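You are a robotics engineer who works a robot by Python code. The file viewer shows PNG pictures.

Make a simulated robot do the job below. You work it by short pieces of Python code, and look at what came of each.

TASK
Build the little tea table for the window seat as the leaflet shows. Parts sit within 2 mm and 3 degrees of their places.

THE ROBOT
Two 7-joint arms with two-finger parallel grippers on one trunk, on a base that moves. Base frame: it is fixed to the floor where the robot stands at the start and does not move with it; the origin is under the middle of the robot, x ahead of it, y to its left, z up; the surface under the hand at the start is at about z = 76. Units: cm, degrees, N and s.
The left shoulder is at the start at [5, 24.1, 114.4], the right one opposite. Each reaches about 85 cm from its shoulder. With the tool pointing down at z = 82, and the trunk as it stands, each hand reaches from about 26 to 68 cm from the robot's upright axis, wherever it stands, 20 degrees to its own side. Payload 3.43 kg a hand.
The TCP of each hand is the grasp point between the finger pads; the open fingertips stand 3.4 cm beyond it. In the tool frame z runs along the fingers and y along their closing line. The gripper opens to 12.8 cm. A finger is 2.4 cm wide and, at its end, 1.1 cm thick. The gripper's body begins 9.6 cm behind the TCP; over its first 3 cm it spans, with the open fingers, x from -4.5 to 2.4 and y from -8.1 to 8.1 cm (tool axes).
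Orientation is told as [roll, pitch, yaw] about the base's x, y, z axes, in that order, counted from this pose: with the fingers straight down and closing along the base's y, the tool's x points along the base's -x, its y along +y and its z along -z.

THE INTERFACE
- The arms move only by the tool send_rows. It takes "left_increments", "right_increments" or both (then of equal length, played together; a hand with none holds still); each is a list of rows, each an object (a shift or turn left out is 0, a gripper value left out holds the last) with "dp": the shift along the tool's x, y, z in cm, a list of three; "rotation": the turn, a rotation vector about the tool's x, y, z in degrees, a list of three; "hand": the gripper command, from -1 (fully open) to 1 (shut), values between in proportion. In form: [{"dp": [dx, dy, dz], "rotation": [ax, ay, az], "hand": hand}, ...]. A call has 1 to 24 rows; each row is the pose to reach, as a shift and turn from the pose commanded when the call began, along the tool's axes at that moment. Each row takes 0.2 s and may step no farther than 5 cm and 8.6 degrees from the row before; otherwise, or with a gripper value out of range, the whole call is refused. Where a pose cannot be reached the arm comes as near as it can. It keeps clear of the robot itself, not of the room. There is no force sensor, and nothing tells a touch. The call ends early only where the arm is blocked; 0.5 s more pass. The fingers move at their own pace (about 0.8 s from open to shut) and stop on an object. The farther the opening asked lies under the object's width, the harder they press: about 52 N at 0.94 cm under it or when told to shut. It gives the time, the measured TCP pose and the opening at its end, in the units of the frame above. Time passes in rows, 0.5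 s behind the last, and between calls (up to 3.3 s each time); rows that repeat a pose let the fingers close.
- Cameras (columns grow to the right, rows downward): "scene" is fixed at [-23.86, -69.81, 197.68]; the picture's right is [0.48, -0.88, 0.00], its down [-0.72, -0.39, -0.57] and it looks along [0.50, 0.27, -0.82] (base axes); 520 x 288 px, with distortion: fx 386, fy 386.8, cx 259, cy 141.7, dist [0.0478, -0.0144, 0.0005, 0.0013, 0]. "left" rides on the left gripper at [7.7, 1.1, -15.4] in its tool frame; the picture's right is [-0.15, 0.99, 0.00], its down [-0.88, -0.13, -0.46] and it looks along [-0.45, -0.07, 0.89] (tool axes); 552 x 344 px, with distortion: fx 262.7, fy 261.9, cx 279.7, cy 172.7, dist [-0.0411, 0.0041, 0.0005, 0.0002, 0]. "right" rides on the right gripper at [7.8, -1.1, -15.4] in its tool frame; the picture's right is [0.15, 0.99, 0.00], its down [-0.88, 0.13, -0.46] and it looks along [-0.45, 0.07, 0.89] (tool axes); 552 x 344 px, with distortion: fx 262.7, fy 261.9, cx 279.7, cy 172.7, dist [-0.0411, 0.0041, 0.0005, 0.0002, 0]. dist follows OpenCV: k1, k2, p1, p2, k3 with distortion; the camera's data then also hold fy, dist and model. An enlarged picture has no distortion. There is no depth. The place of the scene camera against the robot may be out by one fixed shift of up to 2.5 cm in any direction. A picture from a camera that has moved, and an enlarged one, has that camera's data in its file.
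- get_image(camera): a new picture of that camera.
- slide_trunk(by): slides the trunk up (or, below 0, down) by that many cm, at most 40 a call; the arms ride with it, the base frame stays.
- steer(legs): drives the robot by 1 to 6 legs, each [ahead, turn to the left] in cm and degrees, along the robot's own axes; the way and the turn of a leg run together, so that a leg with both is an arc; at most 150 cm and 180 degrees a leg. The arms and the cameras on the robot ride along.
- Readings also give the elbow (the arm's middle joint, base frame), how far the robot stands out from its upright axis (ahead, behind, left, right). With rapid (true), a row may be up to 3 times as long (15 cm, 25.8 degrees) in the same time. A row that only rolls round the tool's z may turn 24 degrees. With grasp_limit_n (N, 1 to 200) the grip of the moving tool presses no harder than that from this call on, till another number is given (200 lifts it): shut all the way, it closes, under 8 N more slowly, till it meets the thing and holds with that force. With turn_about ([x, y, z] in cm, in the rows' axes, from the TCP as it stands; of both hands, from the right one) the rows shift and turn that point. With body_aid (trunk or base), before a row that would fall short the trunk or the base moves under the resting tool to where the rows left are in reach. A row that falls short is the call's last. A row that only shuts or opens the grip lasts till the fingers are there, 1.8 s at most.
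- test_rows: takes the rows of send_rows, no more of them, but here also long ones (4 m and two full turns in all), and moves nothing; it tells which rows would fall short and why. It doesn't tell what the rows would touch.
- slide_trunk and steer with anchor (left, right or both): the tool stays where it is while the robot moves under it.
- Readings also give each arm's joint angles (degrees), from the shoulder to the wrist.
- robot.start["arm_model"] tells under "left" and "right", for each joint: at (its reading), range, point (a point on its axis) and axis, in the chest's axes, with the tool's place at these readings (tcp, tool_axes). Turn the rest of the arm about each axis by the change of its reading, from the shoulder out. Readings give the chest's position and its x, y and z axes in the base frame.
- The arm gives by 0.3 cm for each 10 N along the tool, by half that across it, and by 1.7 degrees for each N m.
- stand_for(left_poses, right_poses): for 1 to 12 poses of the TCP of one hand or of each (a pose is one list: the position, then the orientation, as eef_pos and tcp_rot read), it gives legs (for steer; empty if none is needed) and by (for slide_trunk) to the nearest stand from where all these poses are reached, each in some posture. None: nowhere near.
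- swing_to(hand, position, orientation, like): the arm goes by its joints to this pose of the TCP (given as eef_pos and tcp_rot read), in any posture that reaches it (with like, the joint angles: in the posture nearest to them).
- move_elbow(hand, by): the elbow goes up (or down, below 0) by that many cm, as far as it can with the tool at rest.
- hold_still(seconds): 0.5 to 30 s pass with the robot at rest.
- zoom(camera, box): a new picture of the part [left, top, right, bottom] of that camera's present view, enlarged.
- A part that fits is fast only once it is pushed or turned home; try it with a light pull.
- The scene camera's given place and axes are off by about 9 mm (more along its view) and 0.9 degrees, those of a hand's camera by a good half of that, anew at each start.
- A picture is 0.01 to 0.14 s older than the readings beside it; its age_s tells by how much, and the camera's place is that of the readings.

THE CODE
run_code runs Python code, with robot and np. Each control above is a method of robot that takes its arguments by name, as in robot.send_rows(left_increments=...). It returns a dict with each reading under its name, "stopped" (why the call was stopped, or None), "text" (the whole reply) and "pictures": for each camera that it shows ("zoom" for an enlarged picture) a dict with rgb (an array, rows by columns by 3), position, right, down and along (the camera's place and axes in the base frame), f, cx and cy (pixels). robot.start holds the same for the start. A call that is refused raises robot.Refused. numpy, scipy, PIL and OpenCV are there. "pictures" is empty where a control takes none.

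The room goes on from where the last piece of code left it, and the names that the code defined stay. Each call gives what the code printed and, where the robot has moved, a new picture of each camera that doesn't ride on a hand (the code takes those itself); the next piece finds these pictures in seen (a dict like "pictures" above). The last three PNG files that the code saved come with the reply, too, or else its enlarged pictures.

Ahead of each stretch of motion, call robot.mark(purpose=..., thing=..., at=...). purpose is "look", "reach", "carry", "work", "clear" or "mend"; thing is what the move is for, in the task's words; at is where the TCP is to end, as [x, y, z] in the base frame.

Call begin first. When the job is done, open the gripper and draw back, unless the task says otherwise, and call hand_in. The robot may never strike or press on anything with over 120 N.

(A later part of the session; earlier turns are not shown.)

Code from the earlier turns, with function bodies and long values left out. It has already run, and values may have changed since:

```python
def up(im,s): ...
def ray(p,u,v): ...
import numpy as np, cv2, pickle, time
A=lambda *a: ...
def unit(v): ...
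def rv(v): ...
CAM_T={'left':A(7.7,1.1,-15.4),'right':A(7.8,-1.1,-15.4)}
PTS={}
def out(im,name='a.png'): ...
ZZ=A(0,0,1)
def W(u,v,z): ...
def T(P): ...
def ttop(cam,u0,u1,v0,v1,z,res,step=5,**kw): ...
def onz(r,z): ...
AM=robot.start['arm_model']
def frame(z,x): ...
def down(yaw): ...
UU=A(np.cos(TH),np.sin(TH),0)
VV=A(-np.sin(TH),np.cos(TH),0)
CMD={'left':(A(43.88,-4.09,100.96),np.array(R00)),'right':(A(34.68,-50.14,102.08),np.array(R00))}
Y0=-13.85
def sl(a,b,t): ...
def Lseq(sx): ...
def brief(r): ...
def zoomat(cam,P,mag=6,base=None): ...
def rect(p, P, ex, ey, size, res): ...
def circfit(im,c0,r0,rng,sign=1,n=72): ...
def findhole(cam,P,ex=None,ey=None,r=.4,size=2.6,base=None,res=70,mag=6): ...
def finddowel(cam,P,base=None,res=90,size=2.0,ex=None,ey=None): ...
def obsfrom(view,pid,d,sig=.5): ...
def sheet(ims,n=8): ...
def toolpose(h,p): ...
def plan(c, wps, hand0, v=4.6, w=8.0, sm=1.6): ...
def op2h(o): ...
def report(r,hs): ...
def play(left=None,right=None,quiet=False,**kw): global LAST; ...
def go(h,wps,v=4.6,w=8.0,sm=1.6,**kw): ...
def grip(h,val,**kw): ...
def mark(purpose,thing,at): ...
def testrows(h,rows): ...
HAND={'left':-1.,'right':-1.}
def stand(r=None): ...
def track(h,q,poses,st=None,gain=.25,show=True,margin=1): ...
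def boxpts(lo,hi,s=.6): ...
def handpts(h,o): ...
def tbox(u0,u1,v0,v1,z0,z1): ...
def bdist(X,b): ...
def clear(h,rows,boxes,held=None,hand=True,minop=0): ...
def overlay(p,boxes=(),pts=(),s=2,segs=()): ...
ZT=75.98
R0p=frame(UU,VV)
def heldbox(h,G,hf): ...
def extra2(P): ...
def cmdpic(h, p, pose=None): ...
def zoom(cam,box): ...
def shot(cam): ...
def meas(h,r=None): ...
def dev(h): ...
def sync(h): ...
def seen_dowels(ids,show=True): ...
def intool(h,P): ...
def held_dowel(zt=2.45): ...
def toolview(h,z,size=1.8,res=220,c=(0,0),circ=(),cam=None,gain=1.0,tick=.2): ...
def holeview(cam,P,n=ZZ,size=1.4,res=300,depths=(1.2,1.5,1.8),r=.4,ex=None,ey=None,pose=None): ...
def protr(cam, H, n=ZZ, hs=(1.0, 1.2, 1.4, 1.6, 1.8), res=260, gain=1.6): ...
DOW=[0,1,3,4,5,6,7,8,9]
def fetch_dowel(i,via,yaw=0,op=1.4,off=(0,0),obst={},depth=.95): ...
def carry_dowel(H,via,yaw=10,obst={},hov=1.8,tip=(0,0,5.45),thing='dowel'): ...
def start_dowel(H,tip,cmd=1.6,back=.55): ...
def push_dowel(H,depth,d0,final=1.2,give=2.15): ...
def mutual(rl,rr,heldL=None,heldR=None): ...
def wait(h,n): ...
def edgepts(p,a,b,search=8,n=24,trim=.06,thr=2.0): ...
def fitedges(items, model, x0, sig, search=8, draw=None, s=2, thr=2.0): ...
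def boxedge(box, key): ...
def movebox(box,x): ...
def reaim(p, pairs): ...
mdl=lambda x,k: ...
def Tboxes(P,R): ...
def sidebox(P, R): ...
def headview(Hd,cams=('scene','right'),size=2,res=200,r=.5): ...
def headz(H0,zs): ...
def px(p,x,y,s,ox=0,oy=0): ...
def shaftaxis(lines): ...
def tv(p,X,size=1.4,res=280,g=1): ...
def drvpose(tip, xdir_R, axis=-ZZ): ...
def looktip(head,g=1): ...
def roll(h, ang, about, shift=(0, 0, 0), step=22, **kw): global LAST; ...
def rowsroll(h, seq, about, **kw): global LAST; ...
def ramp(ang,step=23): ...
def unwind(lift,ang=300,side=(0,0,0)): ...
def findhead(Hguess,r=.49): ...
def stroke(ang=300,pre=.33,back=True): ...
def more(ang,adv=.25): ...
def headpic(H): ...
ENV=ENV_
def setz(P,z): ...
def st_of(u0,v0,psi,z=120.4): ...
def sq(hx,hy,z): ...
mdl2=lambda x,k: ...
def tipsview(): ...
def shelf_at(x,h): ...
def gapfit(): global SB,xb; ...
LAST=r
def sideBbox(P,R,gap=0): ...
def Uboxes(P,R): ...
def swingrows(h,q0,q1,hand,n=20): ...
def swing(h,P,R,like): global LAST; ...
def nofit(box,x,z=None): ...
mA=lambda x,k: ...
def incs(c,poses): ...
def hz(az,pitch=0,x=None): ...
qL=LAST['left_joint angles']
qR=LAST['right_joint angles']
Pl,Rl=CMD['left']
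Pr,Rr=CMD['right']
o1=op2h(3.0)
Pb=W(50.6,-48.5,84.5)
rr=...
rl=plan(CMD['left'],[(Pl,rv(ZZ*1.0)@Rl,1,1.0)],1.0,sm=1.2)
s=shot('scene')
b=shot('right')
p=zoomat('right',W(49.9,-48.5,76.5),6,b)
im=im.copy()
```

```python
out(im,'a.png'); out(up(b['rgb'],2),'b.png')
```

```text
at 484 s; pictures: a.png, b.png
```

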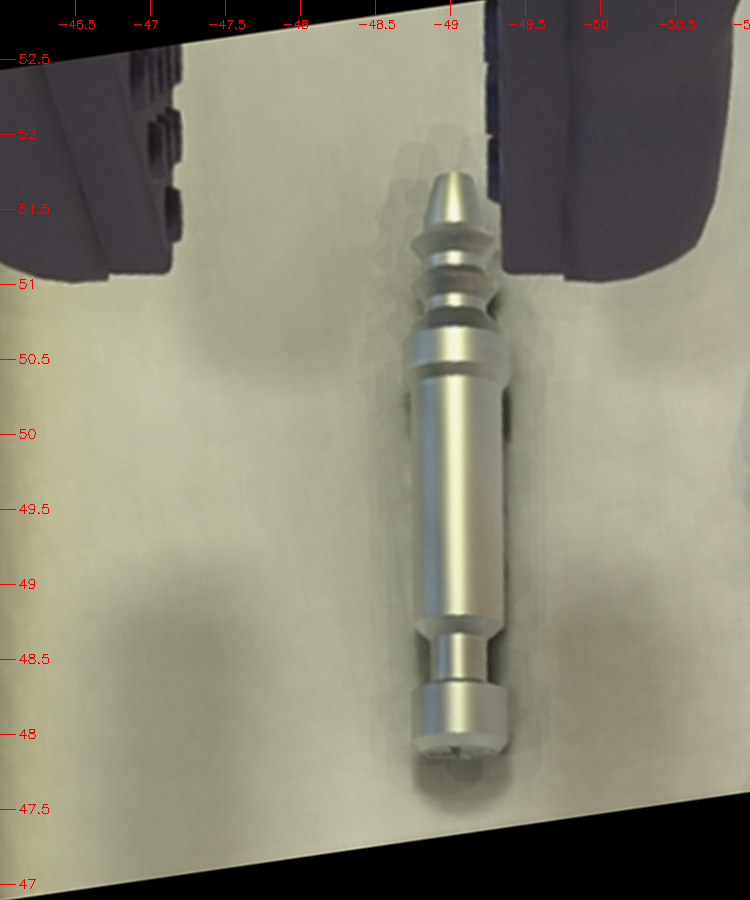

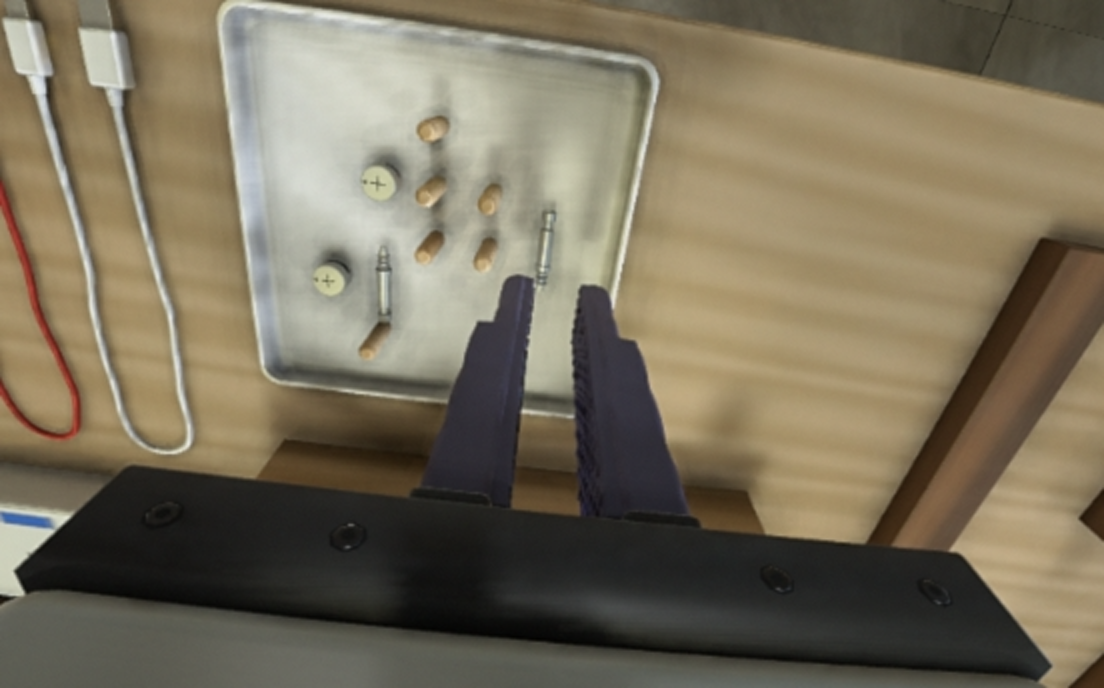

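```python
print({k:np.round(T(v),2) for k,v in PTS.items() if k[0] in 'dcb'})
ims=[]
for i in DOW:
    g=PTS['d%d'%i]+W(0.1,-.6,0); d=finddowel('right',g,b,size=2.0); print(i,np.round(T(d['P']),2),round(d['r'],3),round(d['e'],2)); ims.append(d['im'])
out(sheet(ims),'a.png')
out(ttop('right',43,57,-61,-47,76.5,70,step=1),'b.png')
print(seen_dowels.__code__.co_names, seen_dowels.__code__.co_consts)
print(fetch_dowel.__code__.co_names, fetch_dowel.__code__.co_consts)
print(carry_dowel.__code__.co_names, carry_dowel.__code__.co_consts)
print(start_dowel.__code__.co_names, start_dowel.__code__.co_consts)
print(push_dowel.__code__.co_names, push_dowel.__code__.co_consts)
```

```text
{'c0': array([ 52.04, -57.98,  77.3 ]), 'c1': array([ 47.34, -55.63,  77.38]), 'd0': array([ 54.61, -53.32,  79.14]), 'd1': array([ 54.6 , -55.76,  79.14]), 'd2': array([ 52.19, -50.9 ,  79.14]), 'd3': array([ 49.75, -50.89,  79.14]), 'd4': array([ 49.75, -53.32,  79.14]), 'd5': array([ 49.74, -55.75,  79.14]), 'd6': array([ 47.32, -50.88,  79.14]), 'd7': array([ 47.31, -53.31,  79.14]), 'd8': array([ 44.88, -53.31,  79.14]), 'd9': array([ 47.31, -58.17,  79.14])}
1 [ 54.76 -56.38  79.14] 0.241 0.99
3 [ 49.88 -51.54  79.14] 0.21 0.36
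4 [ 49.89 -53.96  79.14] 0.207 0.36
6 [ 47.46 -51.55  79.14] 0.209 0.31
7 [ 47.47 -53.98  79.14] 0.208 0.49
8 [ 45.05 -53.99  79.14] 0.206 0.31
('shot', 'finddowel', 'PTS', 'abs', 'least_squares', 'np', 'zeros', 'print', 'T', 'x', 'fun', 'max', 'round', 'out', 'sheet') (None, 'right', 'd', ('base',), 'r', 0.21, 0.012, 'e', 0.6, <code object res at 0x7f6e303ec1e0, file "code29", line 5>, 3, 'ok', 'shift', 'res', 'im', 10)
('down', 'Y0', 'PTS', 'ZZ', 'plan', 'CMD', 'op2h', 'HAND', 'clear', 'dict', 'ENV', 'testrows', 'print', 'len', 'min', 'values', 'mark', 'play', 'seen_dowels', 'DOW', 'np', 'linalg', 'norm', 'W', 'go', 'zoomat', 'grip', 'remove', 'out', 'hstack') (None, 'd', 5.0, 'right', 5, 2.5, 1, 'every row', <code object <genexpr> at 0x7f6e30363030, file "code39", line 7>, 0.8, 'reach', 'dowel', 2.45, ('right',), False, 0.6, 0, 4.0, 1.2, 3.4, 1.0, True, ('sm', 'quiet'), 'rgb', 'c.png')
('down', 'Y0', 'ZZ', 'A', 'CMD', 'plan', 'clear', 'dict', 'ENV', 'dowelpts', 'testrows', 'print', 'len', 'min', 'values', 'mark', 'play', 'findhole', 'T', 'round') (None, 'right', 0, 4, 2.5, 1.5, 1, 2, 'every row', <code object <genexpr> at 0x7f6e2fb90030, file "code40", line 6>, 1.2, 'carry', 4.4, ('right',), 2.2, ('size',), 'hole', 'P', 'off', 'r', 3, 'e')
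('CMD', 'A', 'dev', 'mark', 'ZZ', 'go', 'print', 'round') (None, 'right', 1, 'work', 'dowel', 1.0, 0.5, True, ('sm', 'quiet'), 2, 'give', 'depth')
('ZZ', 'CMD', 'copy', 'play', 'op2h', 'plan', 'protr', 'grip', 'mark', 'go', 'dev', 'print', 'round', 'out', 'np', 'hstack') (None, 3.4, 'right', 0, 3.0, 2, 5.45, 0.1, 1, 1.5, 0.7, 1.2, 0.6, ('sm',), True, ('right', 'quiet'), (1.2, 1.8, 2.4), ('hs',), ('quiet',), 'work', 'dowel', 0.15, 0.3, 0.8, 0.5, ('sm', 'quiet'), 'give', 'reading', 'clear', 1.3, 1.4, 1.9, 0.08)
at 484 s; pictures: a.png, b.png
```

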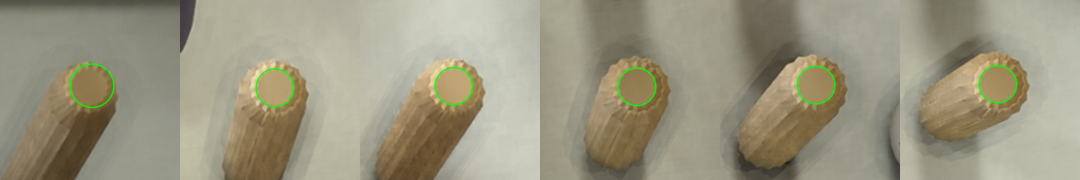

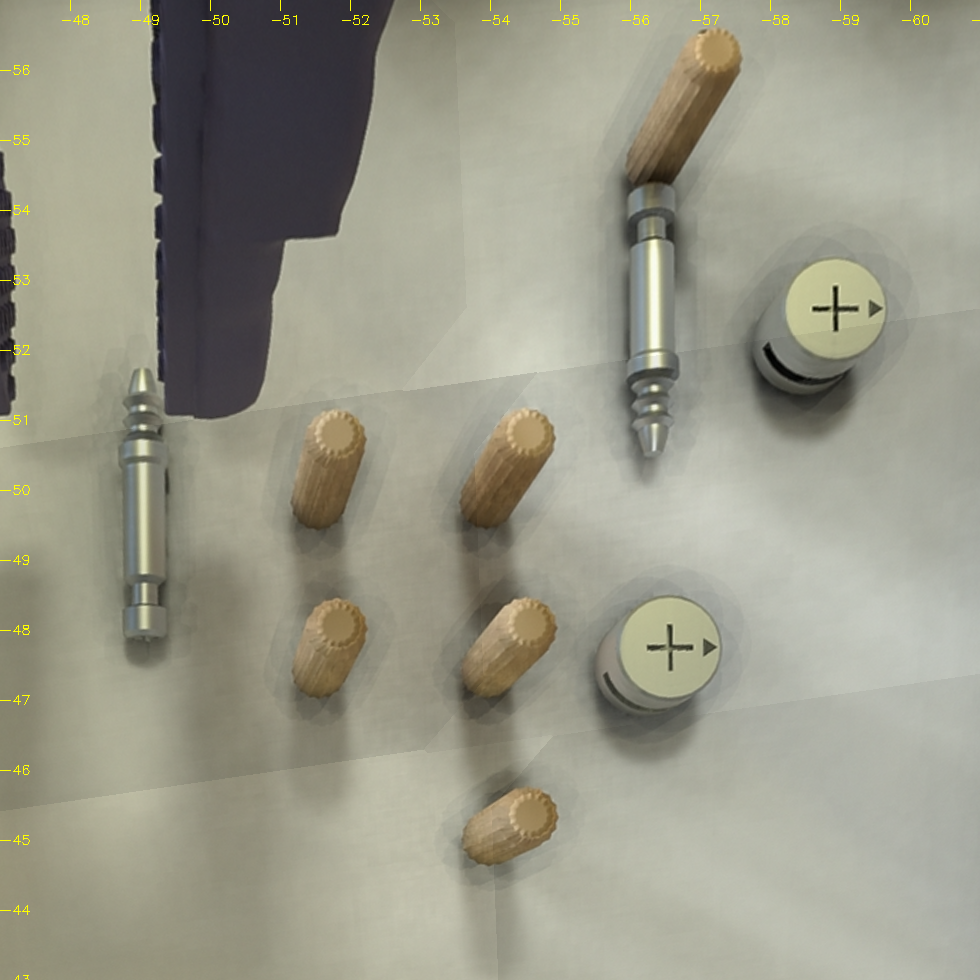

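```python
for i in DOW: PTS['d%d'%i]=PTS['d%d'%i]+W(.145,-.66,0)
Pl,Rl=CMD['left']
UB={k:(b[0]+W(4.3,0,.2),b[1],b[2]) for k,b in Uboxes(W(48.65,2.95,81.15),R0p).items()}
Rp=rv(ZZ*-45)@R0p; Pp=W(32,36,104)-Rp@CAM_T['left']
rl=[(Pl,Rl,o1)]+plan(CMD['left'],[(W(40,3,81.3),R0p,o1,3.5),(W(35,9,91),rv(ZZ*-18)@R0p),(Pp,Rp)],o1)
print(clear('left',rl,dict(table=ENV['table'],**UB))); print(testrows('left',rl))
Pb=W(50.7,-49.05,79.68)
rr=plan(CMD['right'],[(setz(Pb,83.3),down(Y0),op2h(1.3),1.2),(setz(Pb,80.3),down(Y0),op2h(1.3),1.5),(Pb,down(Y0),op2h(1.3),.4)],op2h(1.3),sm=1.0)
mark('reach','cam bolt',Pb)
play(left=rl,right=rr); dev('right')
p=zoomat('right',W(49.9,-49.05,76.5),6)
im,f=rect(p,W(49.9,-49.05,76.5),-VV,-UU,(4,5),150); out(im,'a.png')
out(up(shot('left')['rgb'],2),'b.png')
```

```text
{'table': (0.72, 0), 'sh': (0.4, 0), 'B': (7.5, 9)}
left hand would fall short: row 5 (row 5: the arm would meet the robot's body; short by 1.5 cm and 2.0 degrees; another posture of the arm reaches the last pose; with body_aid the robot looks for a place from which the rows are in reach)
left T [38.91  4.45 83.65] err(uvz) [  1.46 -15.21 -19.25] rot [ 0.1 -0.3 40.6] open 2.97 q [14, 40, -91, 102, -85, -72, 28]
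right T [ 50.76 -49.09  80.02] err(uvz) [ 0.06 -0.04  0.34] rot [ 0.2 -0.1 -0. ] open 1.31 q [86, 72, -122, 96, 84, -54, 36]
right dev [ 0.11 -0.03  0.3 ] [ 0.16 -0.12 -0.06]
at 486 s; pictures: scene, a.png, b.png
```

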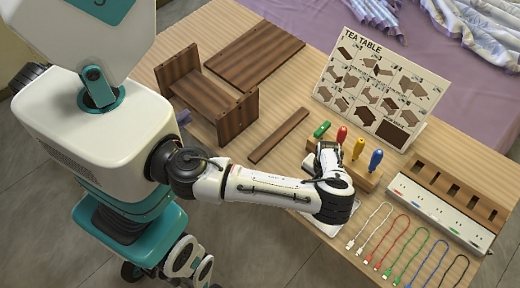

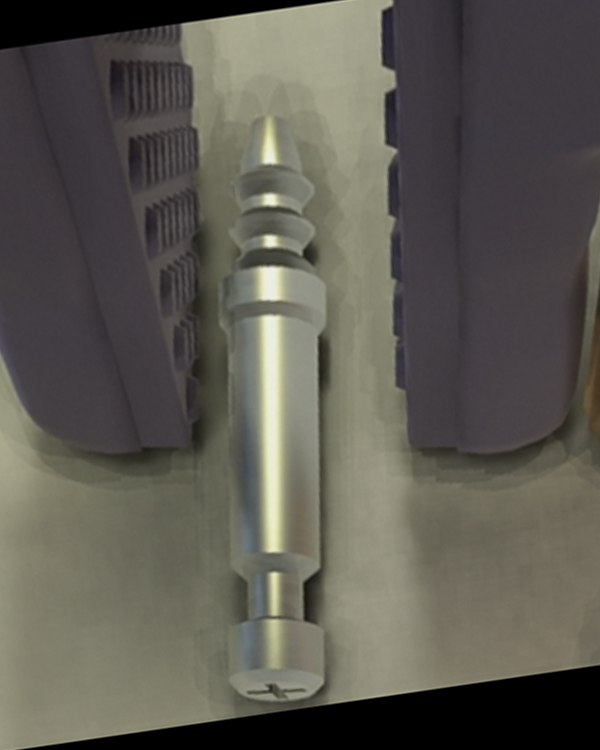

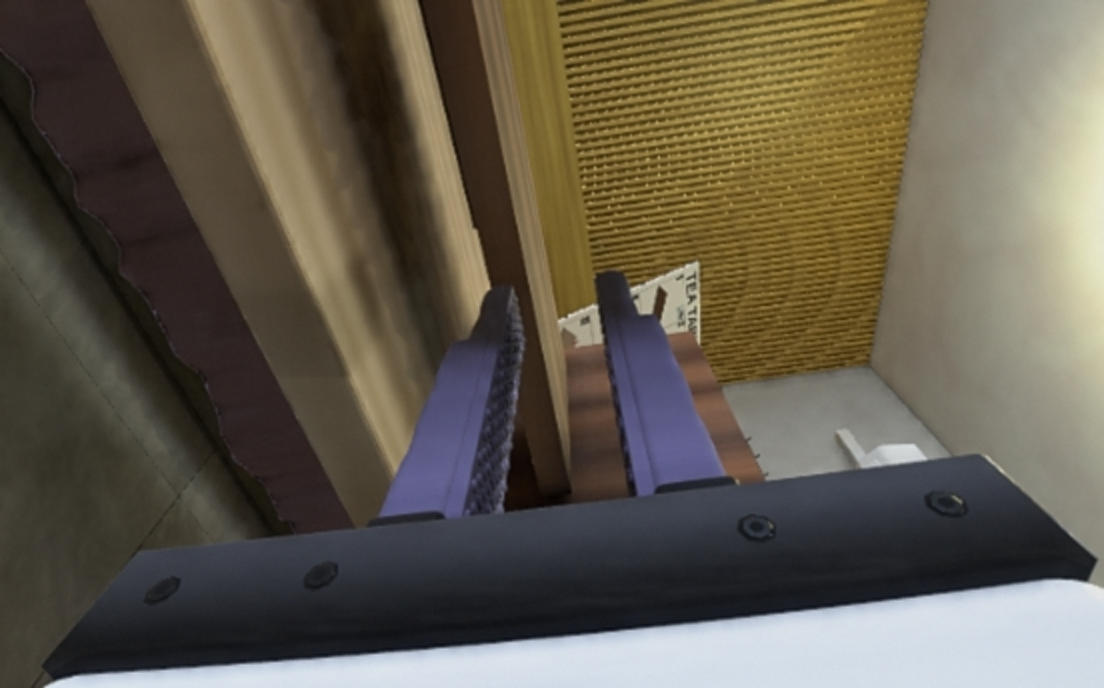

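```python
print(LAST['text'][:900]); print(LAST['stopped']); print([k for k in LAST if k not in('text','pictures')])
print([np.round(T(x[0]),2) for x in rr]); print([np.round(T(x[0]),2) for x in rl])
```

```text
time_s: 485.8
left_eef_pos: [38.84, -4.99, 83.65]
left_tcp_rot: [90.2, 0.2, -108.2]
left_opening: 2.97
left_joint angles: [13.5, 39.7, -90.9, 102.3, -85.2, -71.8, 28.2]
left_elbow: [15.04, 28.2, 98.65]
left hand out of reach, approached as far as the arm can: row 5 (row 5: the arm would meet the robot's body; short by 1.0 cm and 1.0 degrees)
right_eef_pos: [37.53, -59.81, 80.02]
right_tcp_rot: [0.2, -0.1, -13.9]
right_opening: 1.31
right_joint angles: [85.9, 71.6, -122.2, 95.5, 84.4, -54.1, 36.3]
right_elbow: [14.38, -66.93, 121.48]
left joints allow a turn about the tool's z of: [200.0, -50.0]
right joints allow a turn about the tool's z of: [130.0, -200.0]
trunk travel left (down, up): [-40.2, -0.1]
robot x, y, heading: [1.34, -13.27, -3.6]
stands out: [43.8, 28.0, 48.4, 59.3]
chest position: [1.41, -13.32, 123.33]
chest axes: [[0.998, -0.0627, 0.0], [0.0627, 0.998, 0.0001], [0.0, -0.0
None
['stopped', 'time_s', 'left_eef_pos', 'left_tcp_rot', 'left_opening', 'left_joint angles', 'left_elbow', 'left hand out of reach, approached as far as the arm can', 'right_eef_pos', 'right_tcp_rot', 'right_opening', 'right_joint angles', 'right_elbow', "left joints allow a turn about the tool's z of", "right joints allow a turn about the tool's z of", 'trunk travel left (down, up)', 'robot x, y, heading', 'stands out', 'chest position', 'chest axes']
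[array([ 50.64, -48.72,  84.01]), array([ 50.7 , -49.03,  82.86]), array([ 50.7 , -49.05,  81.46]), array([ 50.7 , -49.05,  80.31]), array([ 50.7 , -49.05,  79.86]), array([ 50.7 , -49.05,  79.68])]
[array([48.65,  2.95, 81.15]), array([47.42,  2.96, 81.17]), array([44.25,  2.98, 81.23]), array([40.88,  3.3 , 81.78]), array([38.44,  4.87, 84.33]), array([36.54,  7.16, 88.02]), array([35.48,  9.71, 91.64]), array([35.85, 12.72, 95.15]), array([36.57, 15.85, 98.64]), array([ 37.2 ,  18.59, 101.71]), array([ 37.44,  19.67, 102.9 ])]
at 486 s; pictures: none, as the robot has not moved
```

```python
import re
def play(left=None,right=None,quiet=False,**kw):
    global LAST
    d={h:list(x) for h,x in(('left',left),('right',right)) if x}; n=max(len(x) for x in d.values())
    for h in d: d[h]+= [d[h][-1]]*(n-len(d[h]))
    k=int(np.ceil(n/24)); cuts=[int(round(i*n/k)) for i in range(k+1)]
    for a,b in zip(cuts,cuts[1:]):
        r=robot.send_rows(**{h+'_increments':incs(CMD[h],d[h][a:b]) for h in d},**kw); LAST=r
        short={h:int(re.search(r'row (\d+)',str(r[key])).group(1)) for h in d for key in r if key.startswith(h+' hand out of reach')}
        e=a+min(short.values()) if short else b
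        for h in d:
            CMD[h]=(A(d[h][e-1][0]),d[h][e-1][1])
            if d[h][e-1][2] is not None: HAND[h]=d[h][e-1][2]
            if h in short: sync(h)
        if r['stopped'] or short:
            print('STOPPED',r['stopped'],short,[r[key] for key in r if 'out of reach' in key]); report(r,d); raise RuntimeError('stopped')
    if not quiet: report(r,d)
    return r
def ok(h,rows):
    t=testrows(h,rows)
    if not t.startswith('every row'): print(h,t)
    return t.startswith('every row')
CMD['right']=(rr[4][0],rr[4][1]); sync('left')
for via in [[(W(40,9,91),-10)],[(W(40,8,89),-12),(W(39,15,98),-30)]]:
    rl=plan(CMD['left'],[(p,rv(ZZ*a)@R0p) for p,a in via]+[(Pp,Rp)],o1)
    print(clear('left',rl,dict(table=ENV['table'],**UB))); print(testrows('left',rl))
```

```text
{'table': (5.9, 0), 'sh': (3.34, 0), 'B': (6.81, 5)}
every row is in reach
{'table': (5.73, 0), 'sh': (3.29, 1), 'B': (6.68, 5)}
every row is in reach
at 486 s; pictures: scene
```

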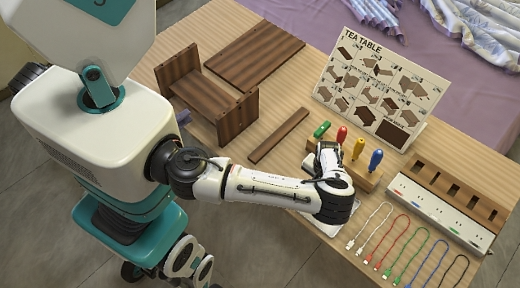

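```python
Pb=W(50.72,-48.92,79.64)
mark('reach','cam bolt',Pb)
play(left=rl,right=[(Pb,down(Y0),op2h(1.3))]); dev('right')
p=zoomat('right',W(49.9,-49.05,76.5),6)
im,f=rect(p,W(49.9,-49.05,76.5),-VV,-UU,(4,5),150)
out(im,'a.png'); out(up(shot('left')['rgb'],2),'b.png')
```

```text
left T [ 37.75  19.69 102.96] err(uvz) [0.31 0.02 0.06] rot [ 0.4 -0.1  0.2] open 2.97 q [39, 94, -85, 117, -145, -46, 114]
right T [ 50.78 -48.96  79.85] err(uvz) [ 0.06 -0.04  0.21] rot [ 0.2 -0.2 -0. ] open 1.31 q [86, 71, -122, 96, 84, -54, 37]
right dev [ 0.16 -0.01  0.12] [ 0.15 -0.19 -0.03]
at 488 s; pictures: scene, a.png, b.png
```

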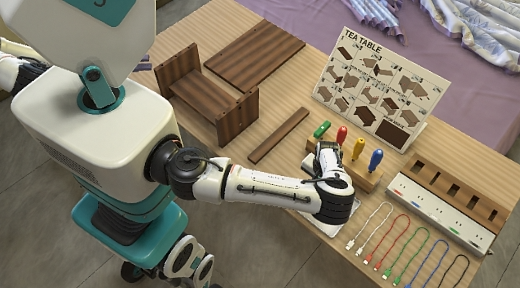

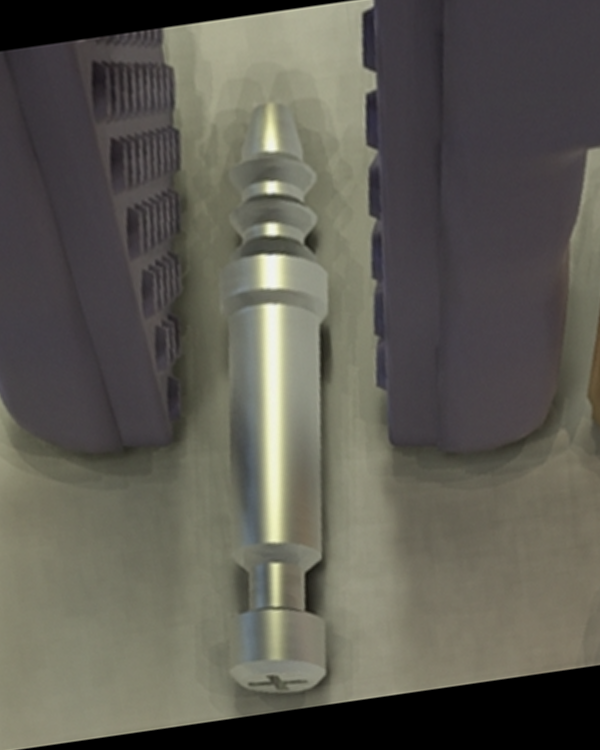

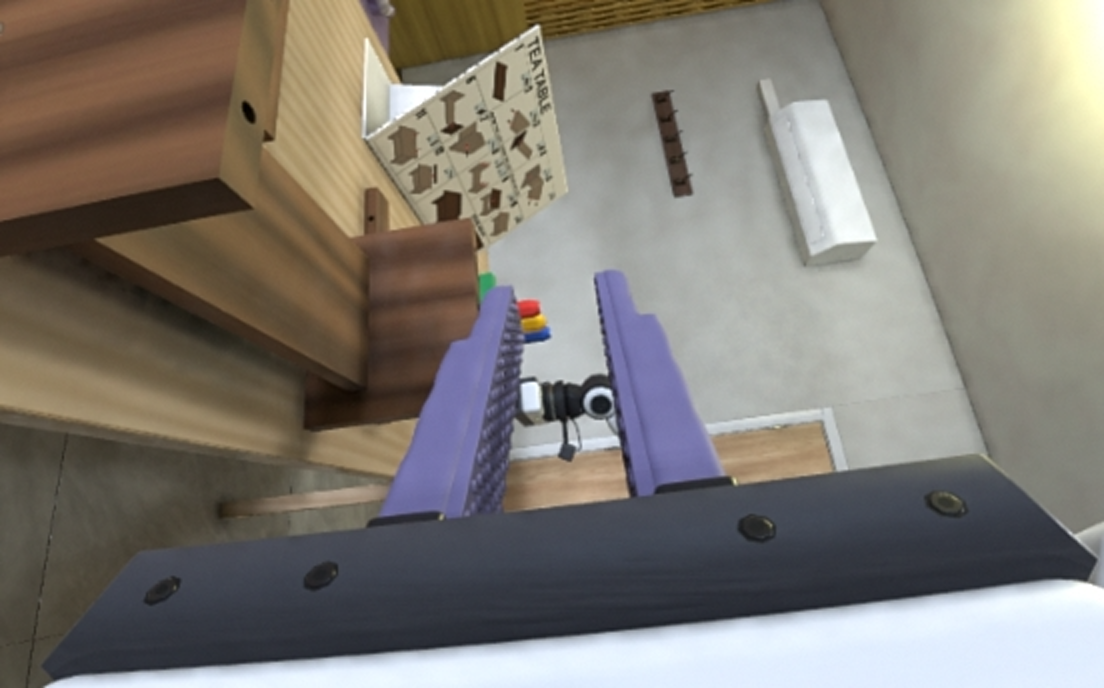

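```python
grip('right',1); 
p=zoomat('right',W(49.9,-49.05,76.5),6); im,f=rect(p,W(49.9,-49.05,76.5),-VV,-UU,(4,5),150)
s=shot('scene'); HU={}; ims=[]
for nm,v in (('A',-10.6),('B',22.6)):
    for k,u in enumerate((46.6,53.1,59.6)):
        d=findhole('scene',W(u,v,93.15),r=.4,size=2.6,base=s); HU[nm+str(k)]=d['P']; ims.append(d['im']); print(nm,k,np.round(T(d['P']),2),round(d['r'],3),round(d['e'],2))
out(sheet(ims),'b.png'); out(im,'a.png')
```

```text
right T [ 50.79 -48.96  79.85] err(uvz) [ 0.07 -0.04  0.21] rot [ 0.2 -0.2 -0. ] open 0.53 q [86, 71, -122, 96, 84, -54, 37]
A 0 [ 46.28 -10.56  93.15] 0.388 0.34
A 1 [ 52.75 -10.72  93.15] 0.387 0.28
A 2 [ 59.25 -10.88  93.15] 0.389 0.31
B 0 [47.07 22.47 93.15] 0.389 0.34
B 1 [53.53 22.33 93.15] 0.388 0.44
B 2 [60.02 22.15 93.15] 0.392 0.36
at 489 s; pictures: scene, b.png, a.png
```

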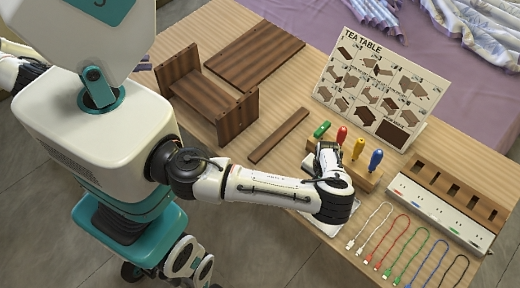

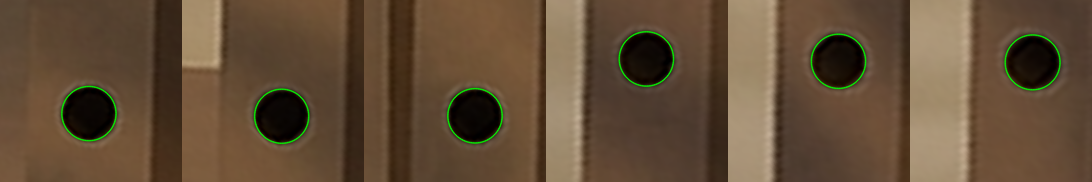

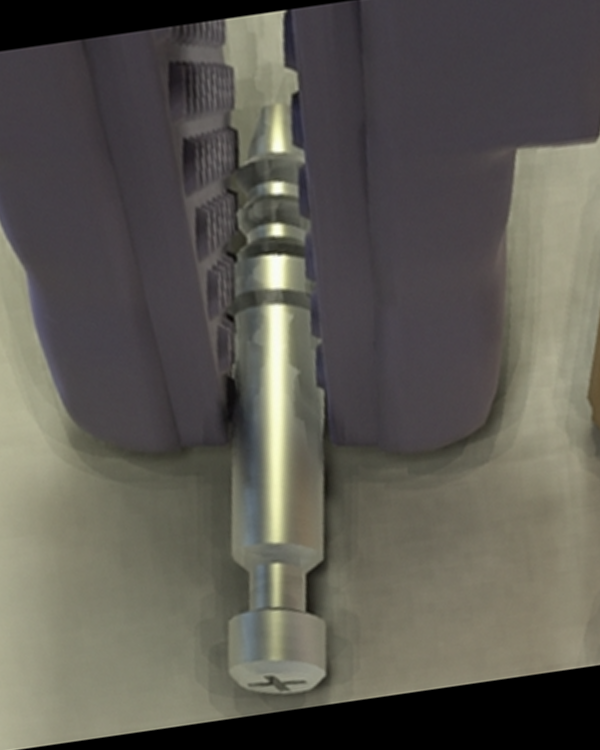

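```python
BH=A(2.87,0.02,3.33)   # bolt's head end in the tool
def Ubox(H):
    a=(H['A0']+H['A1']+H['A2'])/3; b_=(H['B0']+H['B1']+H['B2'])/3; ev=unit(setz(b_-a,0)); eu=np.cross(ev,ZZ); R=np.array([eu,ev,ZZ]).T; c=(a+b_)/2
    return {'A':(setz(c-ev*16.56,84.55),R,A(9.96,.9,8.6)),'B':(setz(c+ev*16.56,84.55),R,A(9.96,.9,8.6)),'sh':(setz(c,81.35),R,A(6.96,15.66,.9))}
UB=Ubox(HU)
boltpts=lambda bh:np.array([bh-A(t,0,0) for t in np.linspace(0,3.85,8)])
Pr,Rr=CMD['right']; az=35; Rh=hz(az); Ph=HU['A1']+ZZ*.9-Rh@BH
rr=plan(CMD['right'],[(setz(Pr,83),Rr,1,2),(W(50,-45,91),hz(4,80)),(W(50,-28,101),hz(20,38)),(Ph+ZZ*3,Rh),(Ph,Rh,1,1.5)],1.0)
print(len(rr),clear('right',rr,dict(ENV,**UB),boltpts(BH),minop=.5)); 
rl=[(CMD['left'][0],CMD['left'][1],-1.)]
print(mutual(rl*len(rr),rr))
if ok('right',rr):
    mark('carry','cam bolt',Ph); play(left=rl,right=rr); dev('right')
    hd=CMD['right'][0]+CMD['right'][1]@BH
    out(sheet([overlay(zoomat(c,HU['A1']+ZZ*.5,6),pts=[hd,HU['A1']],s=1) for c in('scene','left','right')],3),'a.png')
```

```text
18 {'table': (0.92, 0), 'Tkey': (6.96, 0), 'tray': (-0.33, 0), 'A': (0.9, 17)}
(np.float64(28.0), 17)
right right hand would fall short: row 9, 10, 11, 12, 13, 14, 15, 16, 17, 18 (row 9: joint 4 at its end (1 is at the shoulder); short by 1.6 cm and 4.0 degrees; another posture of the arm reaches the last pose; with body_aid the robot looks for a place from which the rows are in reach)
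at 489 s; pictures: scene
```

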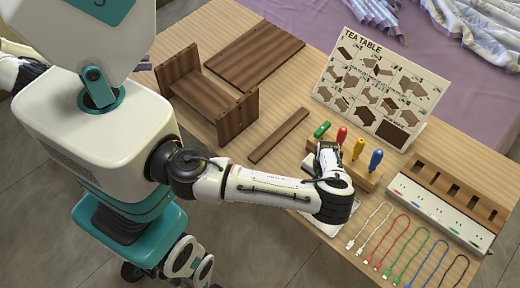

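```python
best=None
for az,vias in [(35,[(W(52,-44,90),hz(4,82)),(W(57,-24,99),hz(15,55)),(W(55,-14,101),hz(28,22))]),(25,[(W(52,-44,90),hz(4,82)),(W(58,-24,99),hz(10,55)),(W(55,-13,100.5),hz(20,20))])]:
    Rh=hz(az); Ph=HU['A1']+ZZ*.9-Rh@BH
    rr=plan(CMD['right'],[(setz(Pr,83),Rr,1,2)]+vias+[(Ph+ZZ*2,Rh),(Ph,Rh,1,1.5)],1.0)
    print(az,len(rr),clear('right',rr,dict(ENV,**UB),boltpts(BH),minop=.5))
    if ok('right',rr): best=az; break
if best:
    mark('carry','cam bolt',Ph); play(left=rl,right=rr); dev('right')
    hd=CMD['right'][0]+CMD['right'][1]@BH
    out(sheet([overlay(zoomat(c,HU['A1']+ZZ*.5,6),pts=[hd,HU['A1']],s=1) for c in('scene','left','right')],3),'a.png')
```

```text
35 19 {'table': (0.91, 0), 'Tkey': (5.69, 6), 'tray': (-0.34, 0), 'A': (0.9, 18)}
left T [ 37.76  19.65 102.95] err(uvz) [ 0.32 -0.01  0.05] rot [ 0.1 -0.1  0. ] open 12.75 q [39, 94, -85, 118, -145, -46, 114]
right T [ 50.05 -12.58  97.09] err(uvz) [0.02 0.07 0.17] rot [0.  0.  0.3] open 0.51 q [61, 45, -120, 124, -57, -73, 116]
right dev [0.1  0.01 0.15] [0.04 0.04 0.26]
at 493 s; pictures: scene, a.png
```

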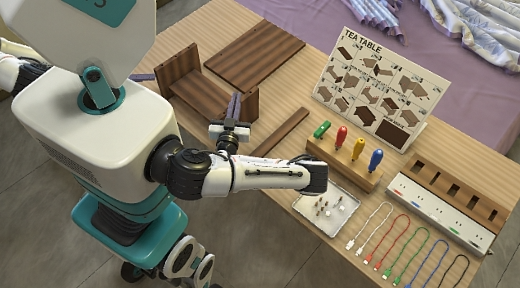

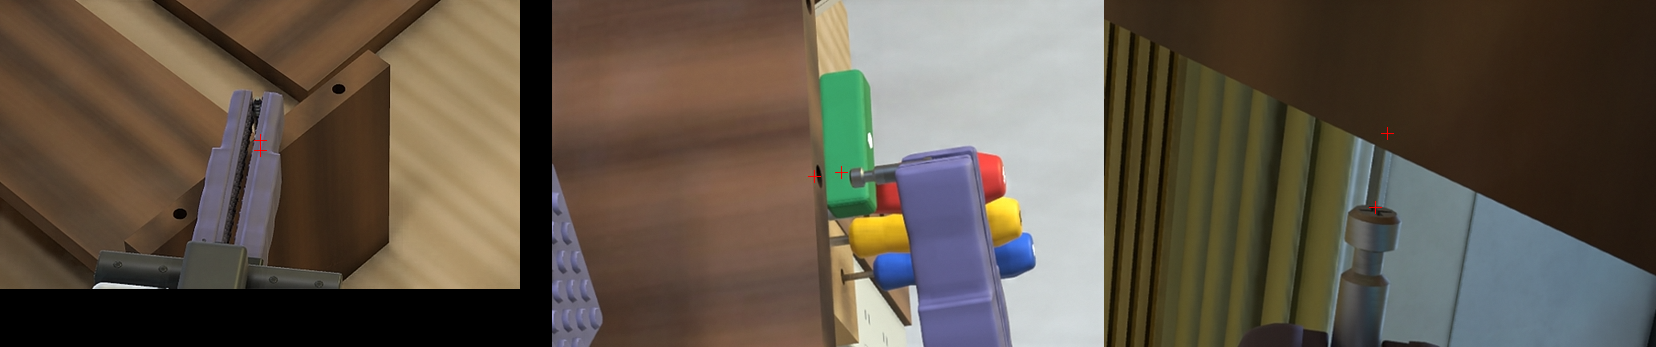

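```python
def vview(cam,P,size=(3,5),res=170,zc=1.5,gain=1.0,mag=6,marks=()):
    b=shot(cam); p=zoomat(cam,P+ZZ*zc,mag,b); d=unit(setz(P-p['position'],0)); ex=np.cross(d,ZZ)
    im,f=rect(p,P+ZZ*zc,ex,-ZZ,size,res); im=np.clip(im*gain,0,255).astype(np.uint8); h,w=im.shape[:2]
    for t in np.arange(-1,1.01,.2):
        c=int(round(w/2+t*res)); cv2.line(im,(c,0),(c,14 if abs(t)>.01 else 30),(0,255,0),1); cv2.line(im,(c,h-14),(c,h),(0,255,0),1)
    for y in range(0,h,12): cv2.line(im,(w//2,y),(w//2,y+3),(0,255,0),1)
    for t in np.arange(np.ceil(zc-size[1]/2),zc+size[1]/2,.5):
        r_=int(round(h/2-(t-zc)*res)); cv2.line(im,(0,r_),(14,r_),(0,255,0),1); cv2.putText(im,f'{t:g}',(16,r_+4),0,.4,(0,255,0),1)
    print(cam,'right of picture =',np.round(T(ex),2),'elev',np.degrees(np.arcsin(unit(p['position']-P)[2])).round(1)); return im,ex
H=HU['A1']
a1,e1=vview('left',H,gain=1.3); a2,e2=vview('scene',H,zc=3.5,gain=1.3); a3,e3=vview('right',H,zc=1,gain=2,mag=4)
out(sheet([a1,a2,a3]),'a.png')
out(up(shot('right')['rgb'],2),'b.png')
```

```text
left right of picture = [-0.92 -0.4   0.  ] elev 12.3
scene right of picture = [ 0.72 -0.69  0.  ] elev 49.7
right right of picture = [ 0.62 -0.79  0.  ] elev -12.6
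at 493 s; pictures: a.png, b.png
```

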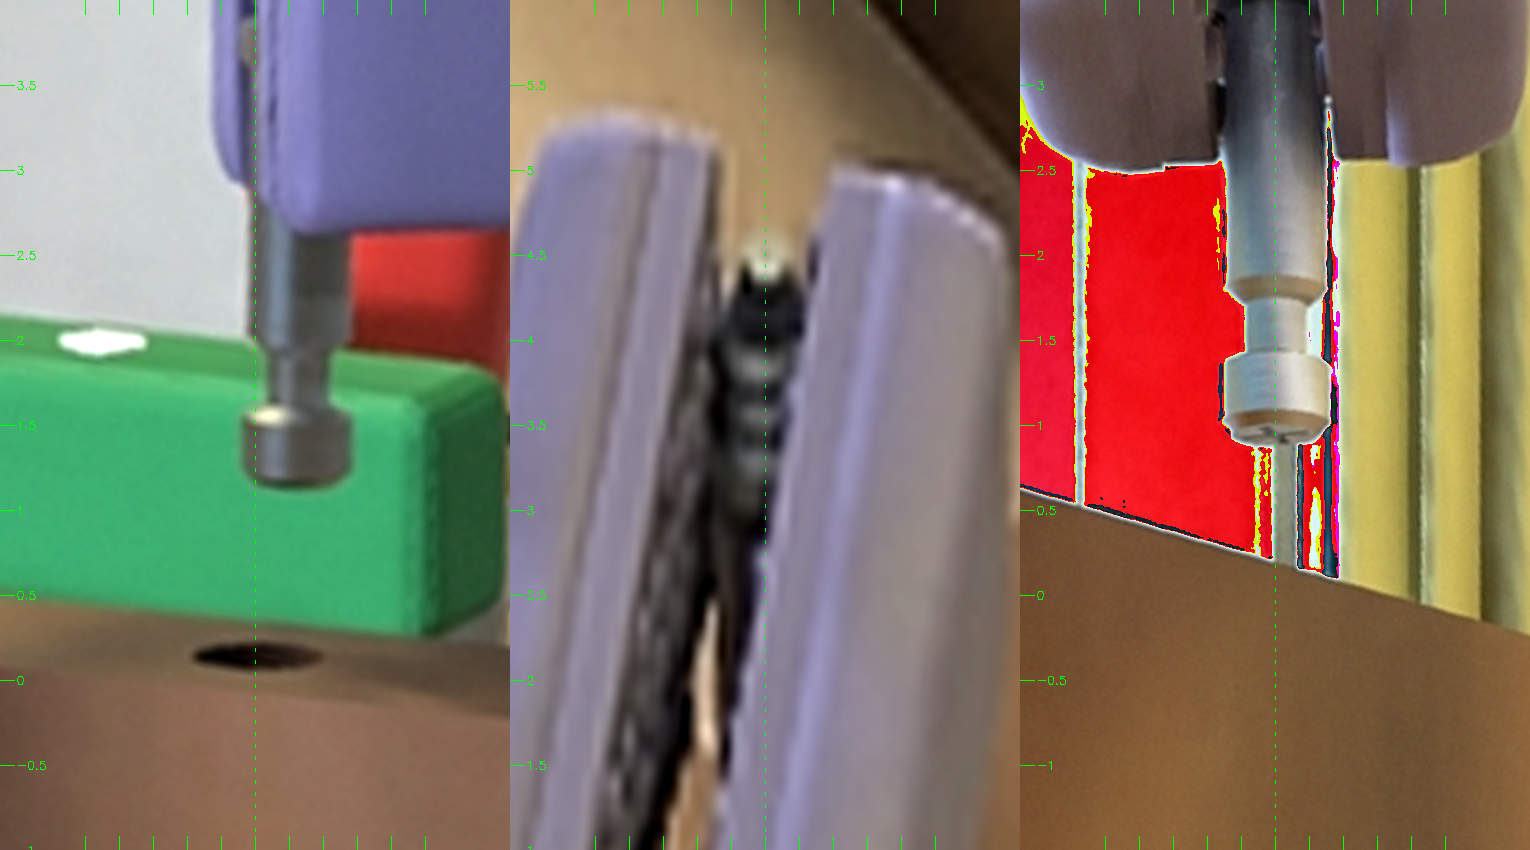

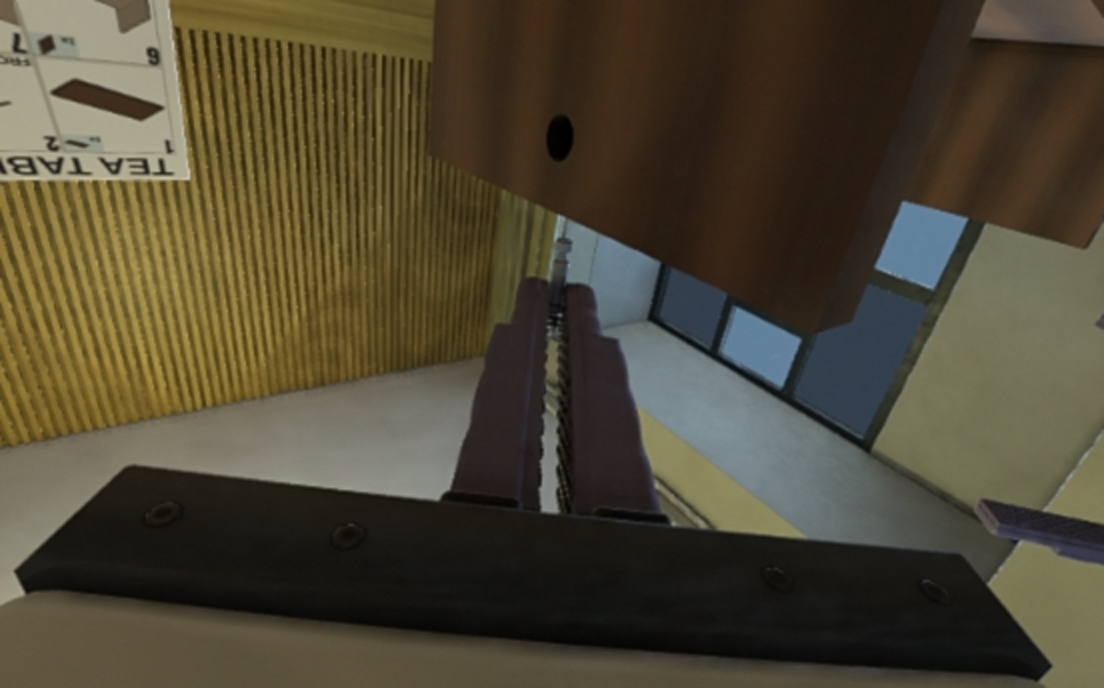

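```python
Pr,Rr=CMD['right']; mark('work','cam bolt into the side',Pr-ZZ*2.3)
go('right',[(Pr+W(.17,.18,-.75),Rr,1,.6)],sm=.8)
a1,e1=vview('left',H,gain=1.3); a2,e2=vview('scene',H,zc=3.0,gain=1.3)
out(sheet([a1,a2]),'a.png')
```

```text
right T [ 50.31 -12.3   96.38] err(uvz) [0.11 0.16 0.21] rot [-0.   0.   0.4] open 0.51 q [60, 44, -120, 122, -58, -73, 116]
left right of picture = [-0.92 -0.4   0.  ] elev 12.3
scene right of picture = [ 0.72 -0.69  0.  ] elev 49.7
at 493 s; pictures: scene, a.png
```

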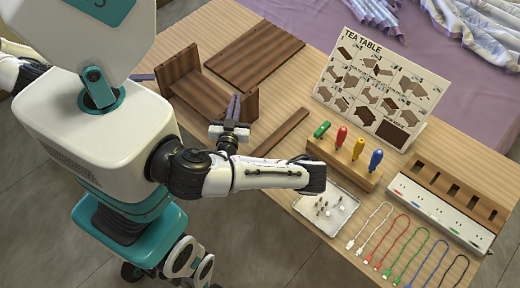

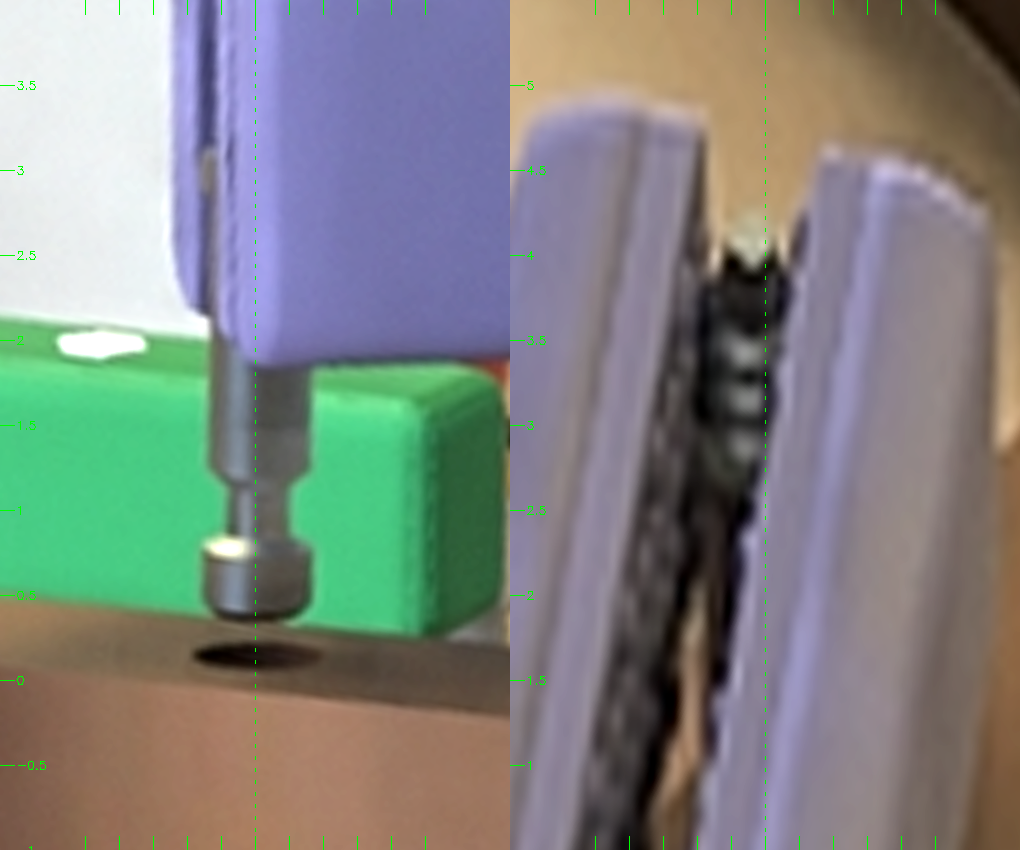

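```python
Pr,Rr=CMD['right']; d0=dev('right'); P1=Pr+W(.03,-.08,0)
go('right',[(P1-ZZ*.15,Rr,1,.3),(P1-ZZ*1.5,Rr,1,.45)],sm=.6); d1=dev('right')
a1,e1=vview('left',H,gain=1.3); a2,e2=vview('scene',H,zc=2.0,gain=1.3)
out(sheet([a1,a2]),'a.png')
```

```text
right dev [0.09 0.14 0.24] [0.07 0.03 0.26]
right T [ 50.25 -12.59  94.92] err(uvz) [ 0.02 -0.04  0.25] rot [0.  0.  0.4] open 0.44 q [59, 44, -120, 120, -60, -72, 118]
right dev [ 0.08 -0.03  0.3 ] [0.08 0.06 0.35]
left right of picture = [-0.92 -0.4   0.  ] elev 12.3
scene right of picture = [ 0.72 -0.69  0.  ] elev 49.7
at 495 s; pictures: scene, a.png
```

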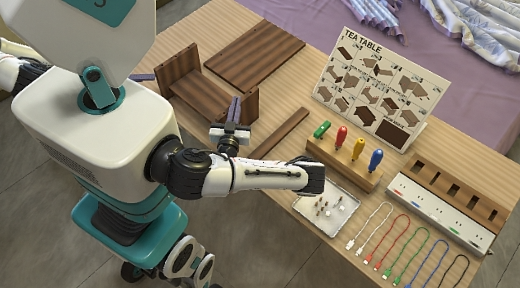

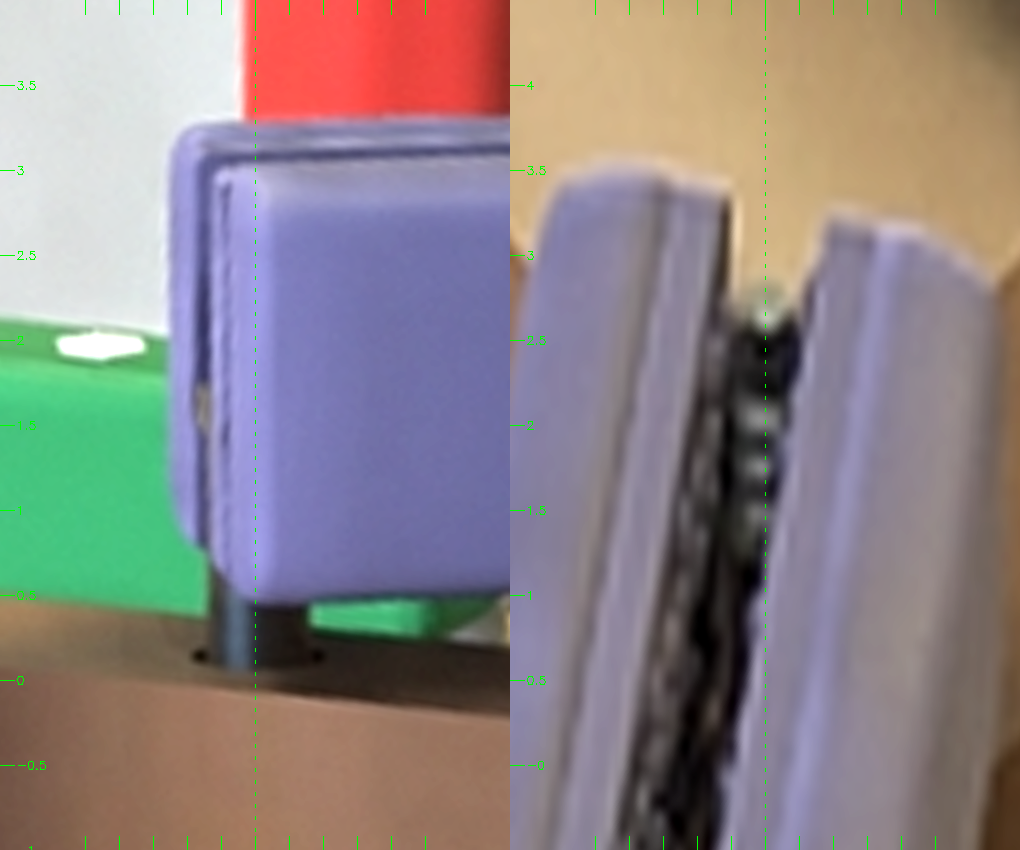

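```python
grip('right',op2h(1.4))
a1,e1=vview('left',H,gain=1.3); a2,e2=vview('scene',H,zc=2.0,gain=1.3); a3,e3=vview('right',H,zc=0,gain=1.8,mag=4,size=(3,6),res=140)
out(sheet([a1,a2,a3]),'a.png')
```

```text
right T [ 50.29 -12.65  94.81] err(uvz) [ 0.06 -0.11  0.14] rot [-0.  0. -0.] open 1.43 q [59, 43, -120, 120, -60, -73, 118]
left right of picture = [-0.92 -0.4   0.  ] elev 12.3
scene right of picture = [ 0.72 -0.69  0.  ] elev 49.7
right right of picture = [ 0.62 -0.79  0.  ] elev -19.3
at 495 s; pictures: scene, a.png
```

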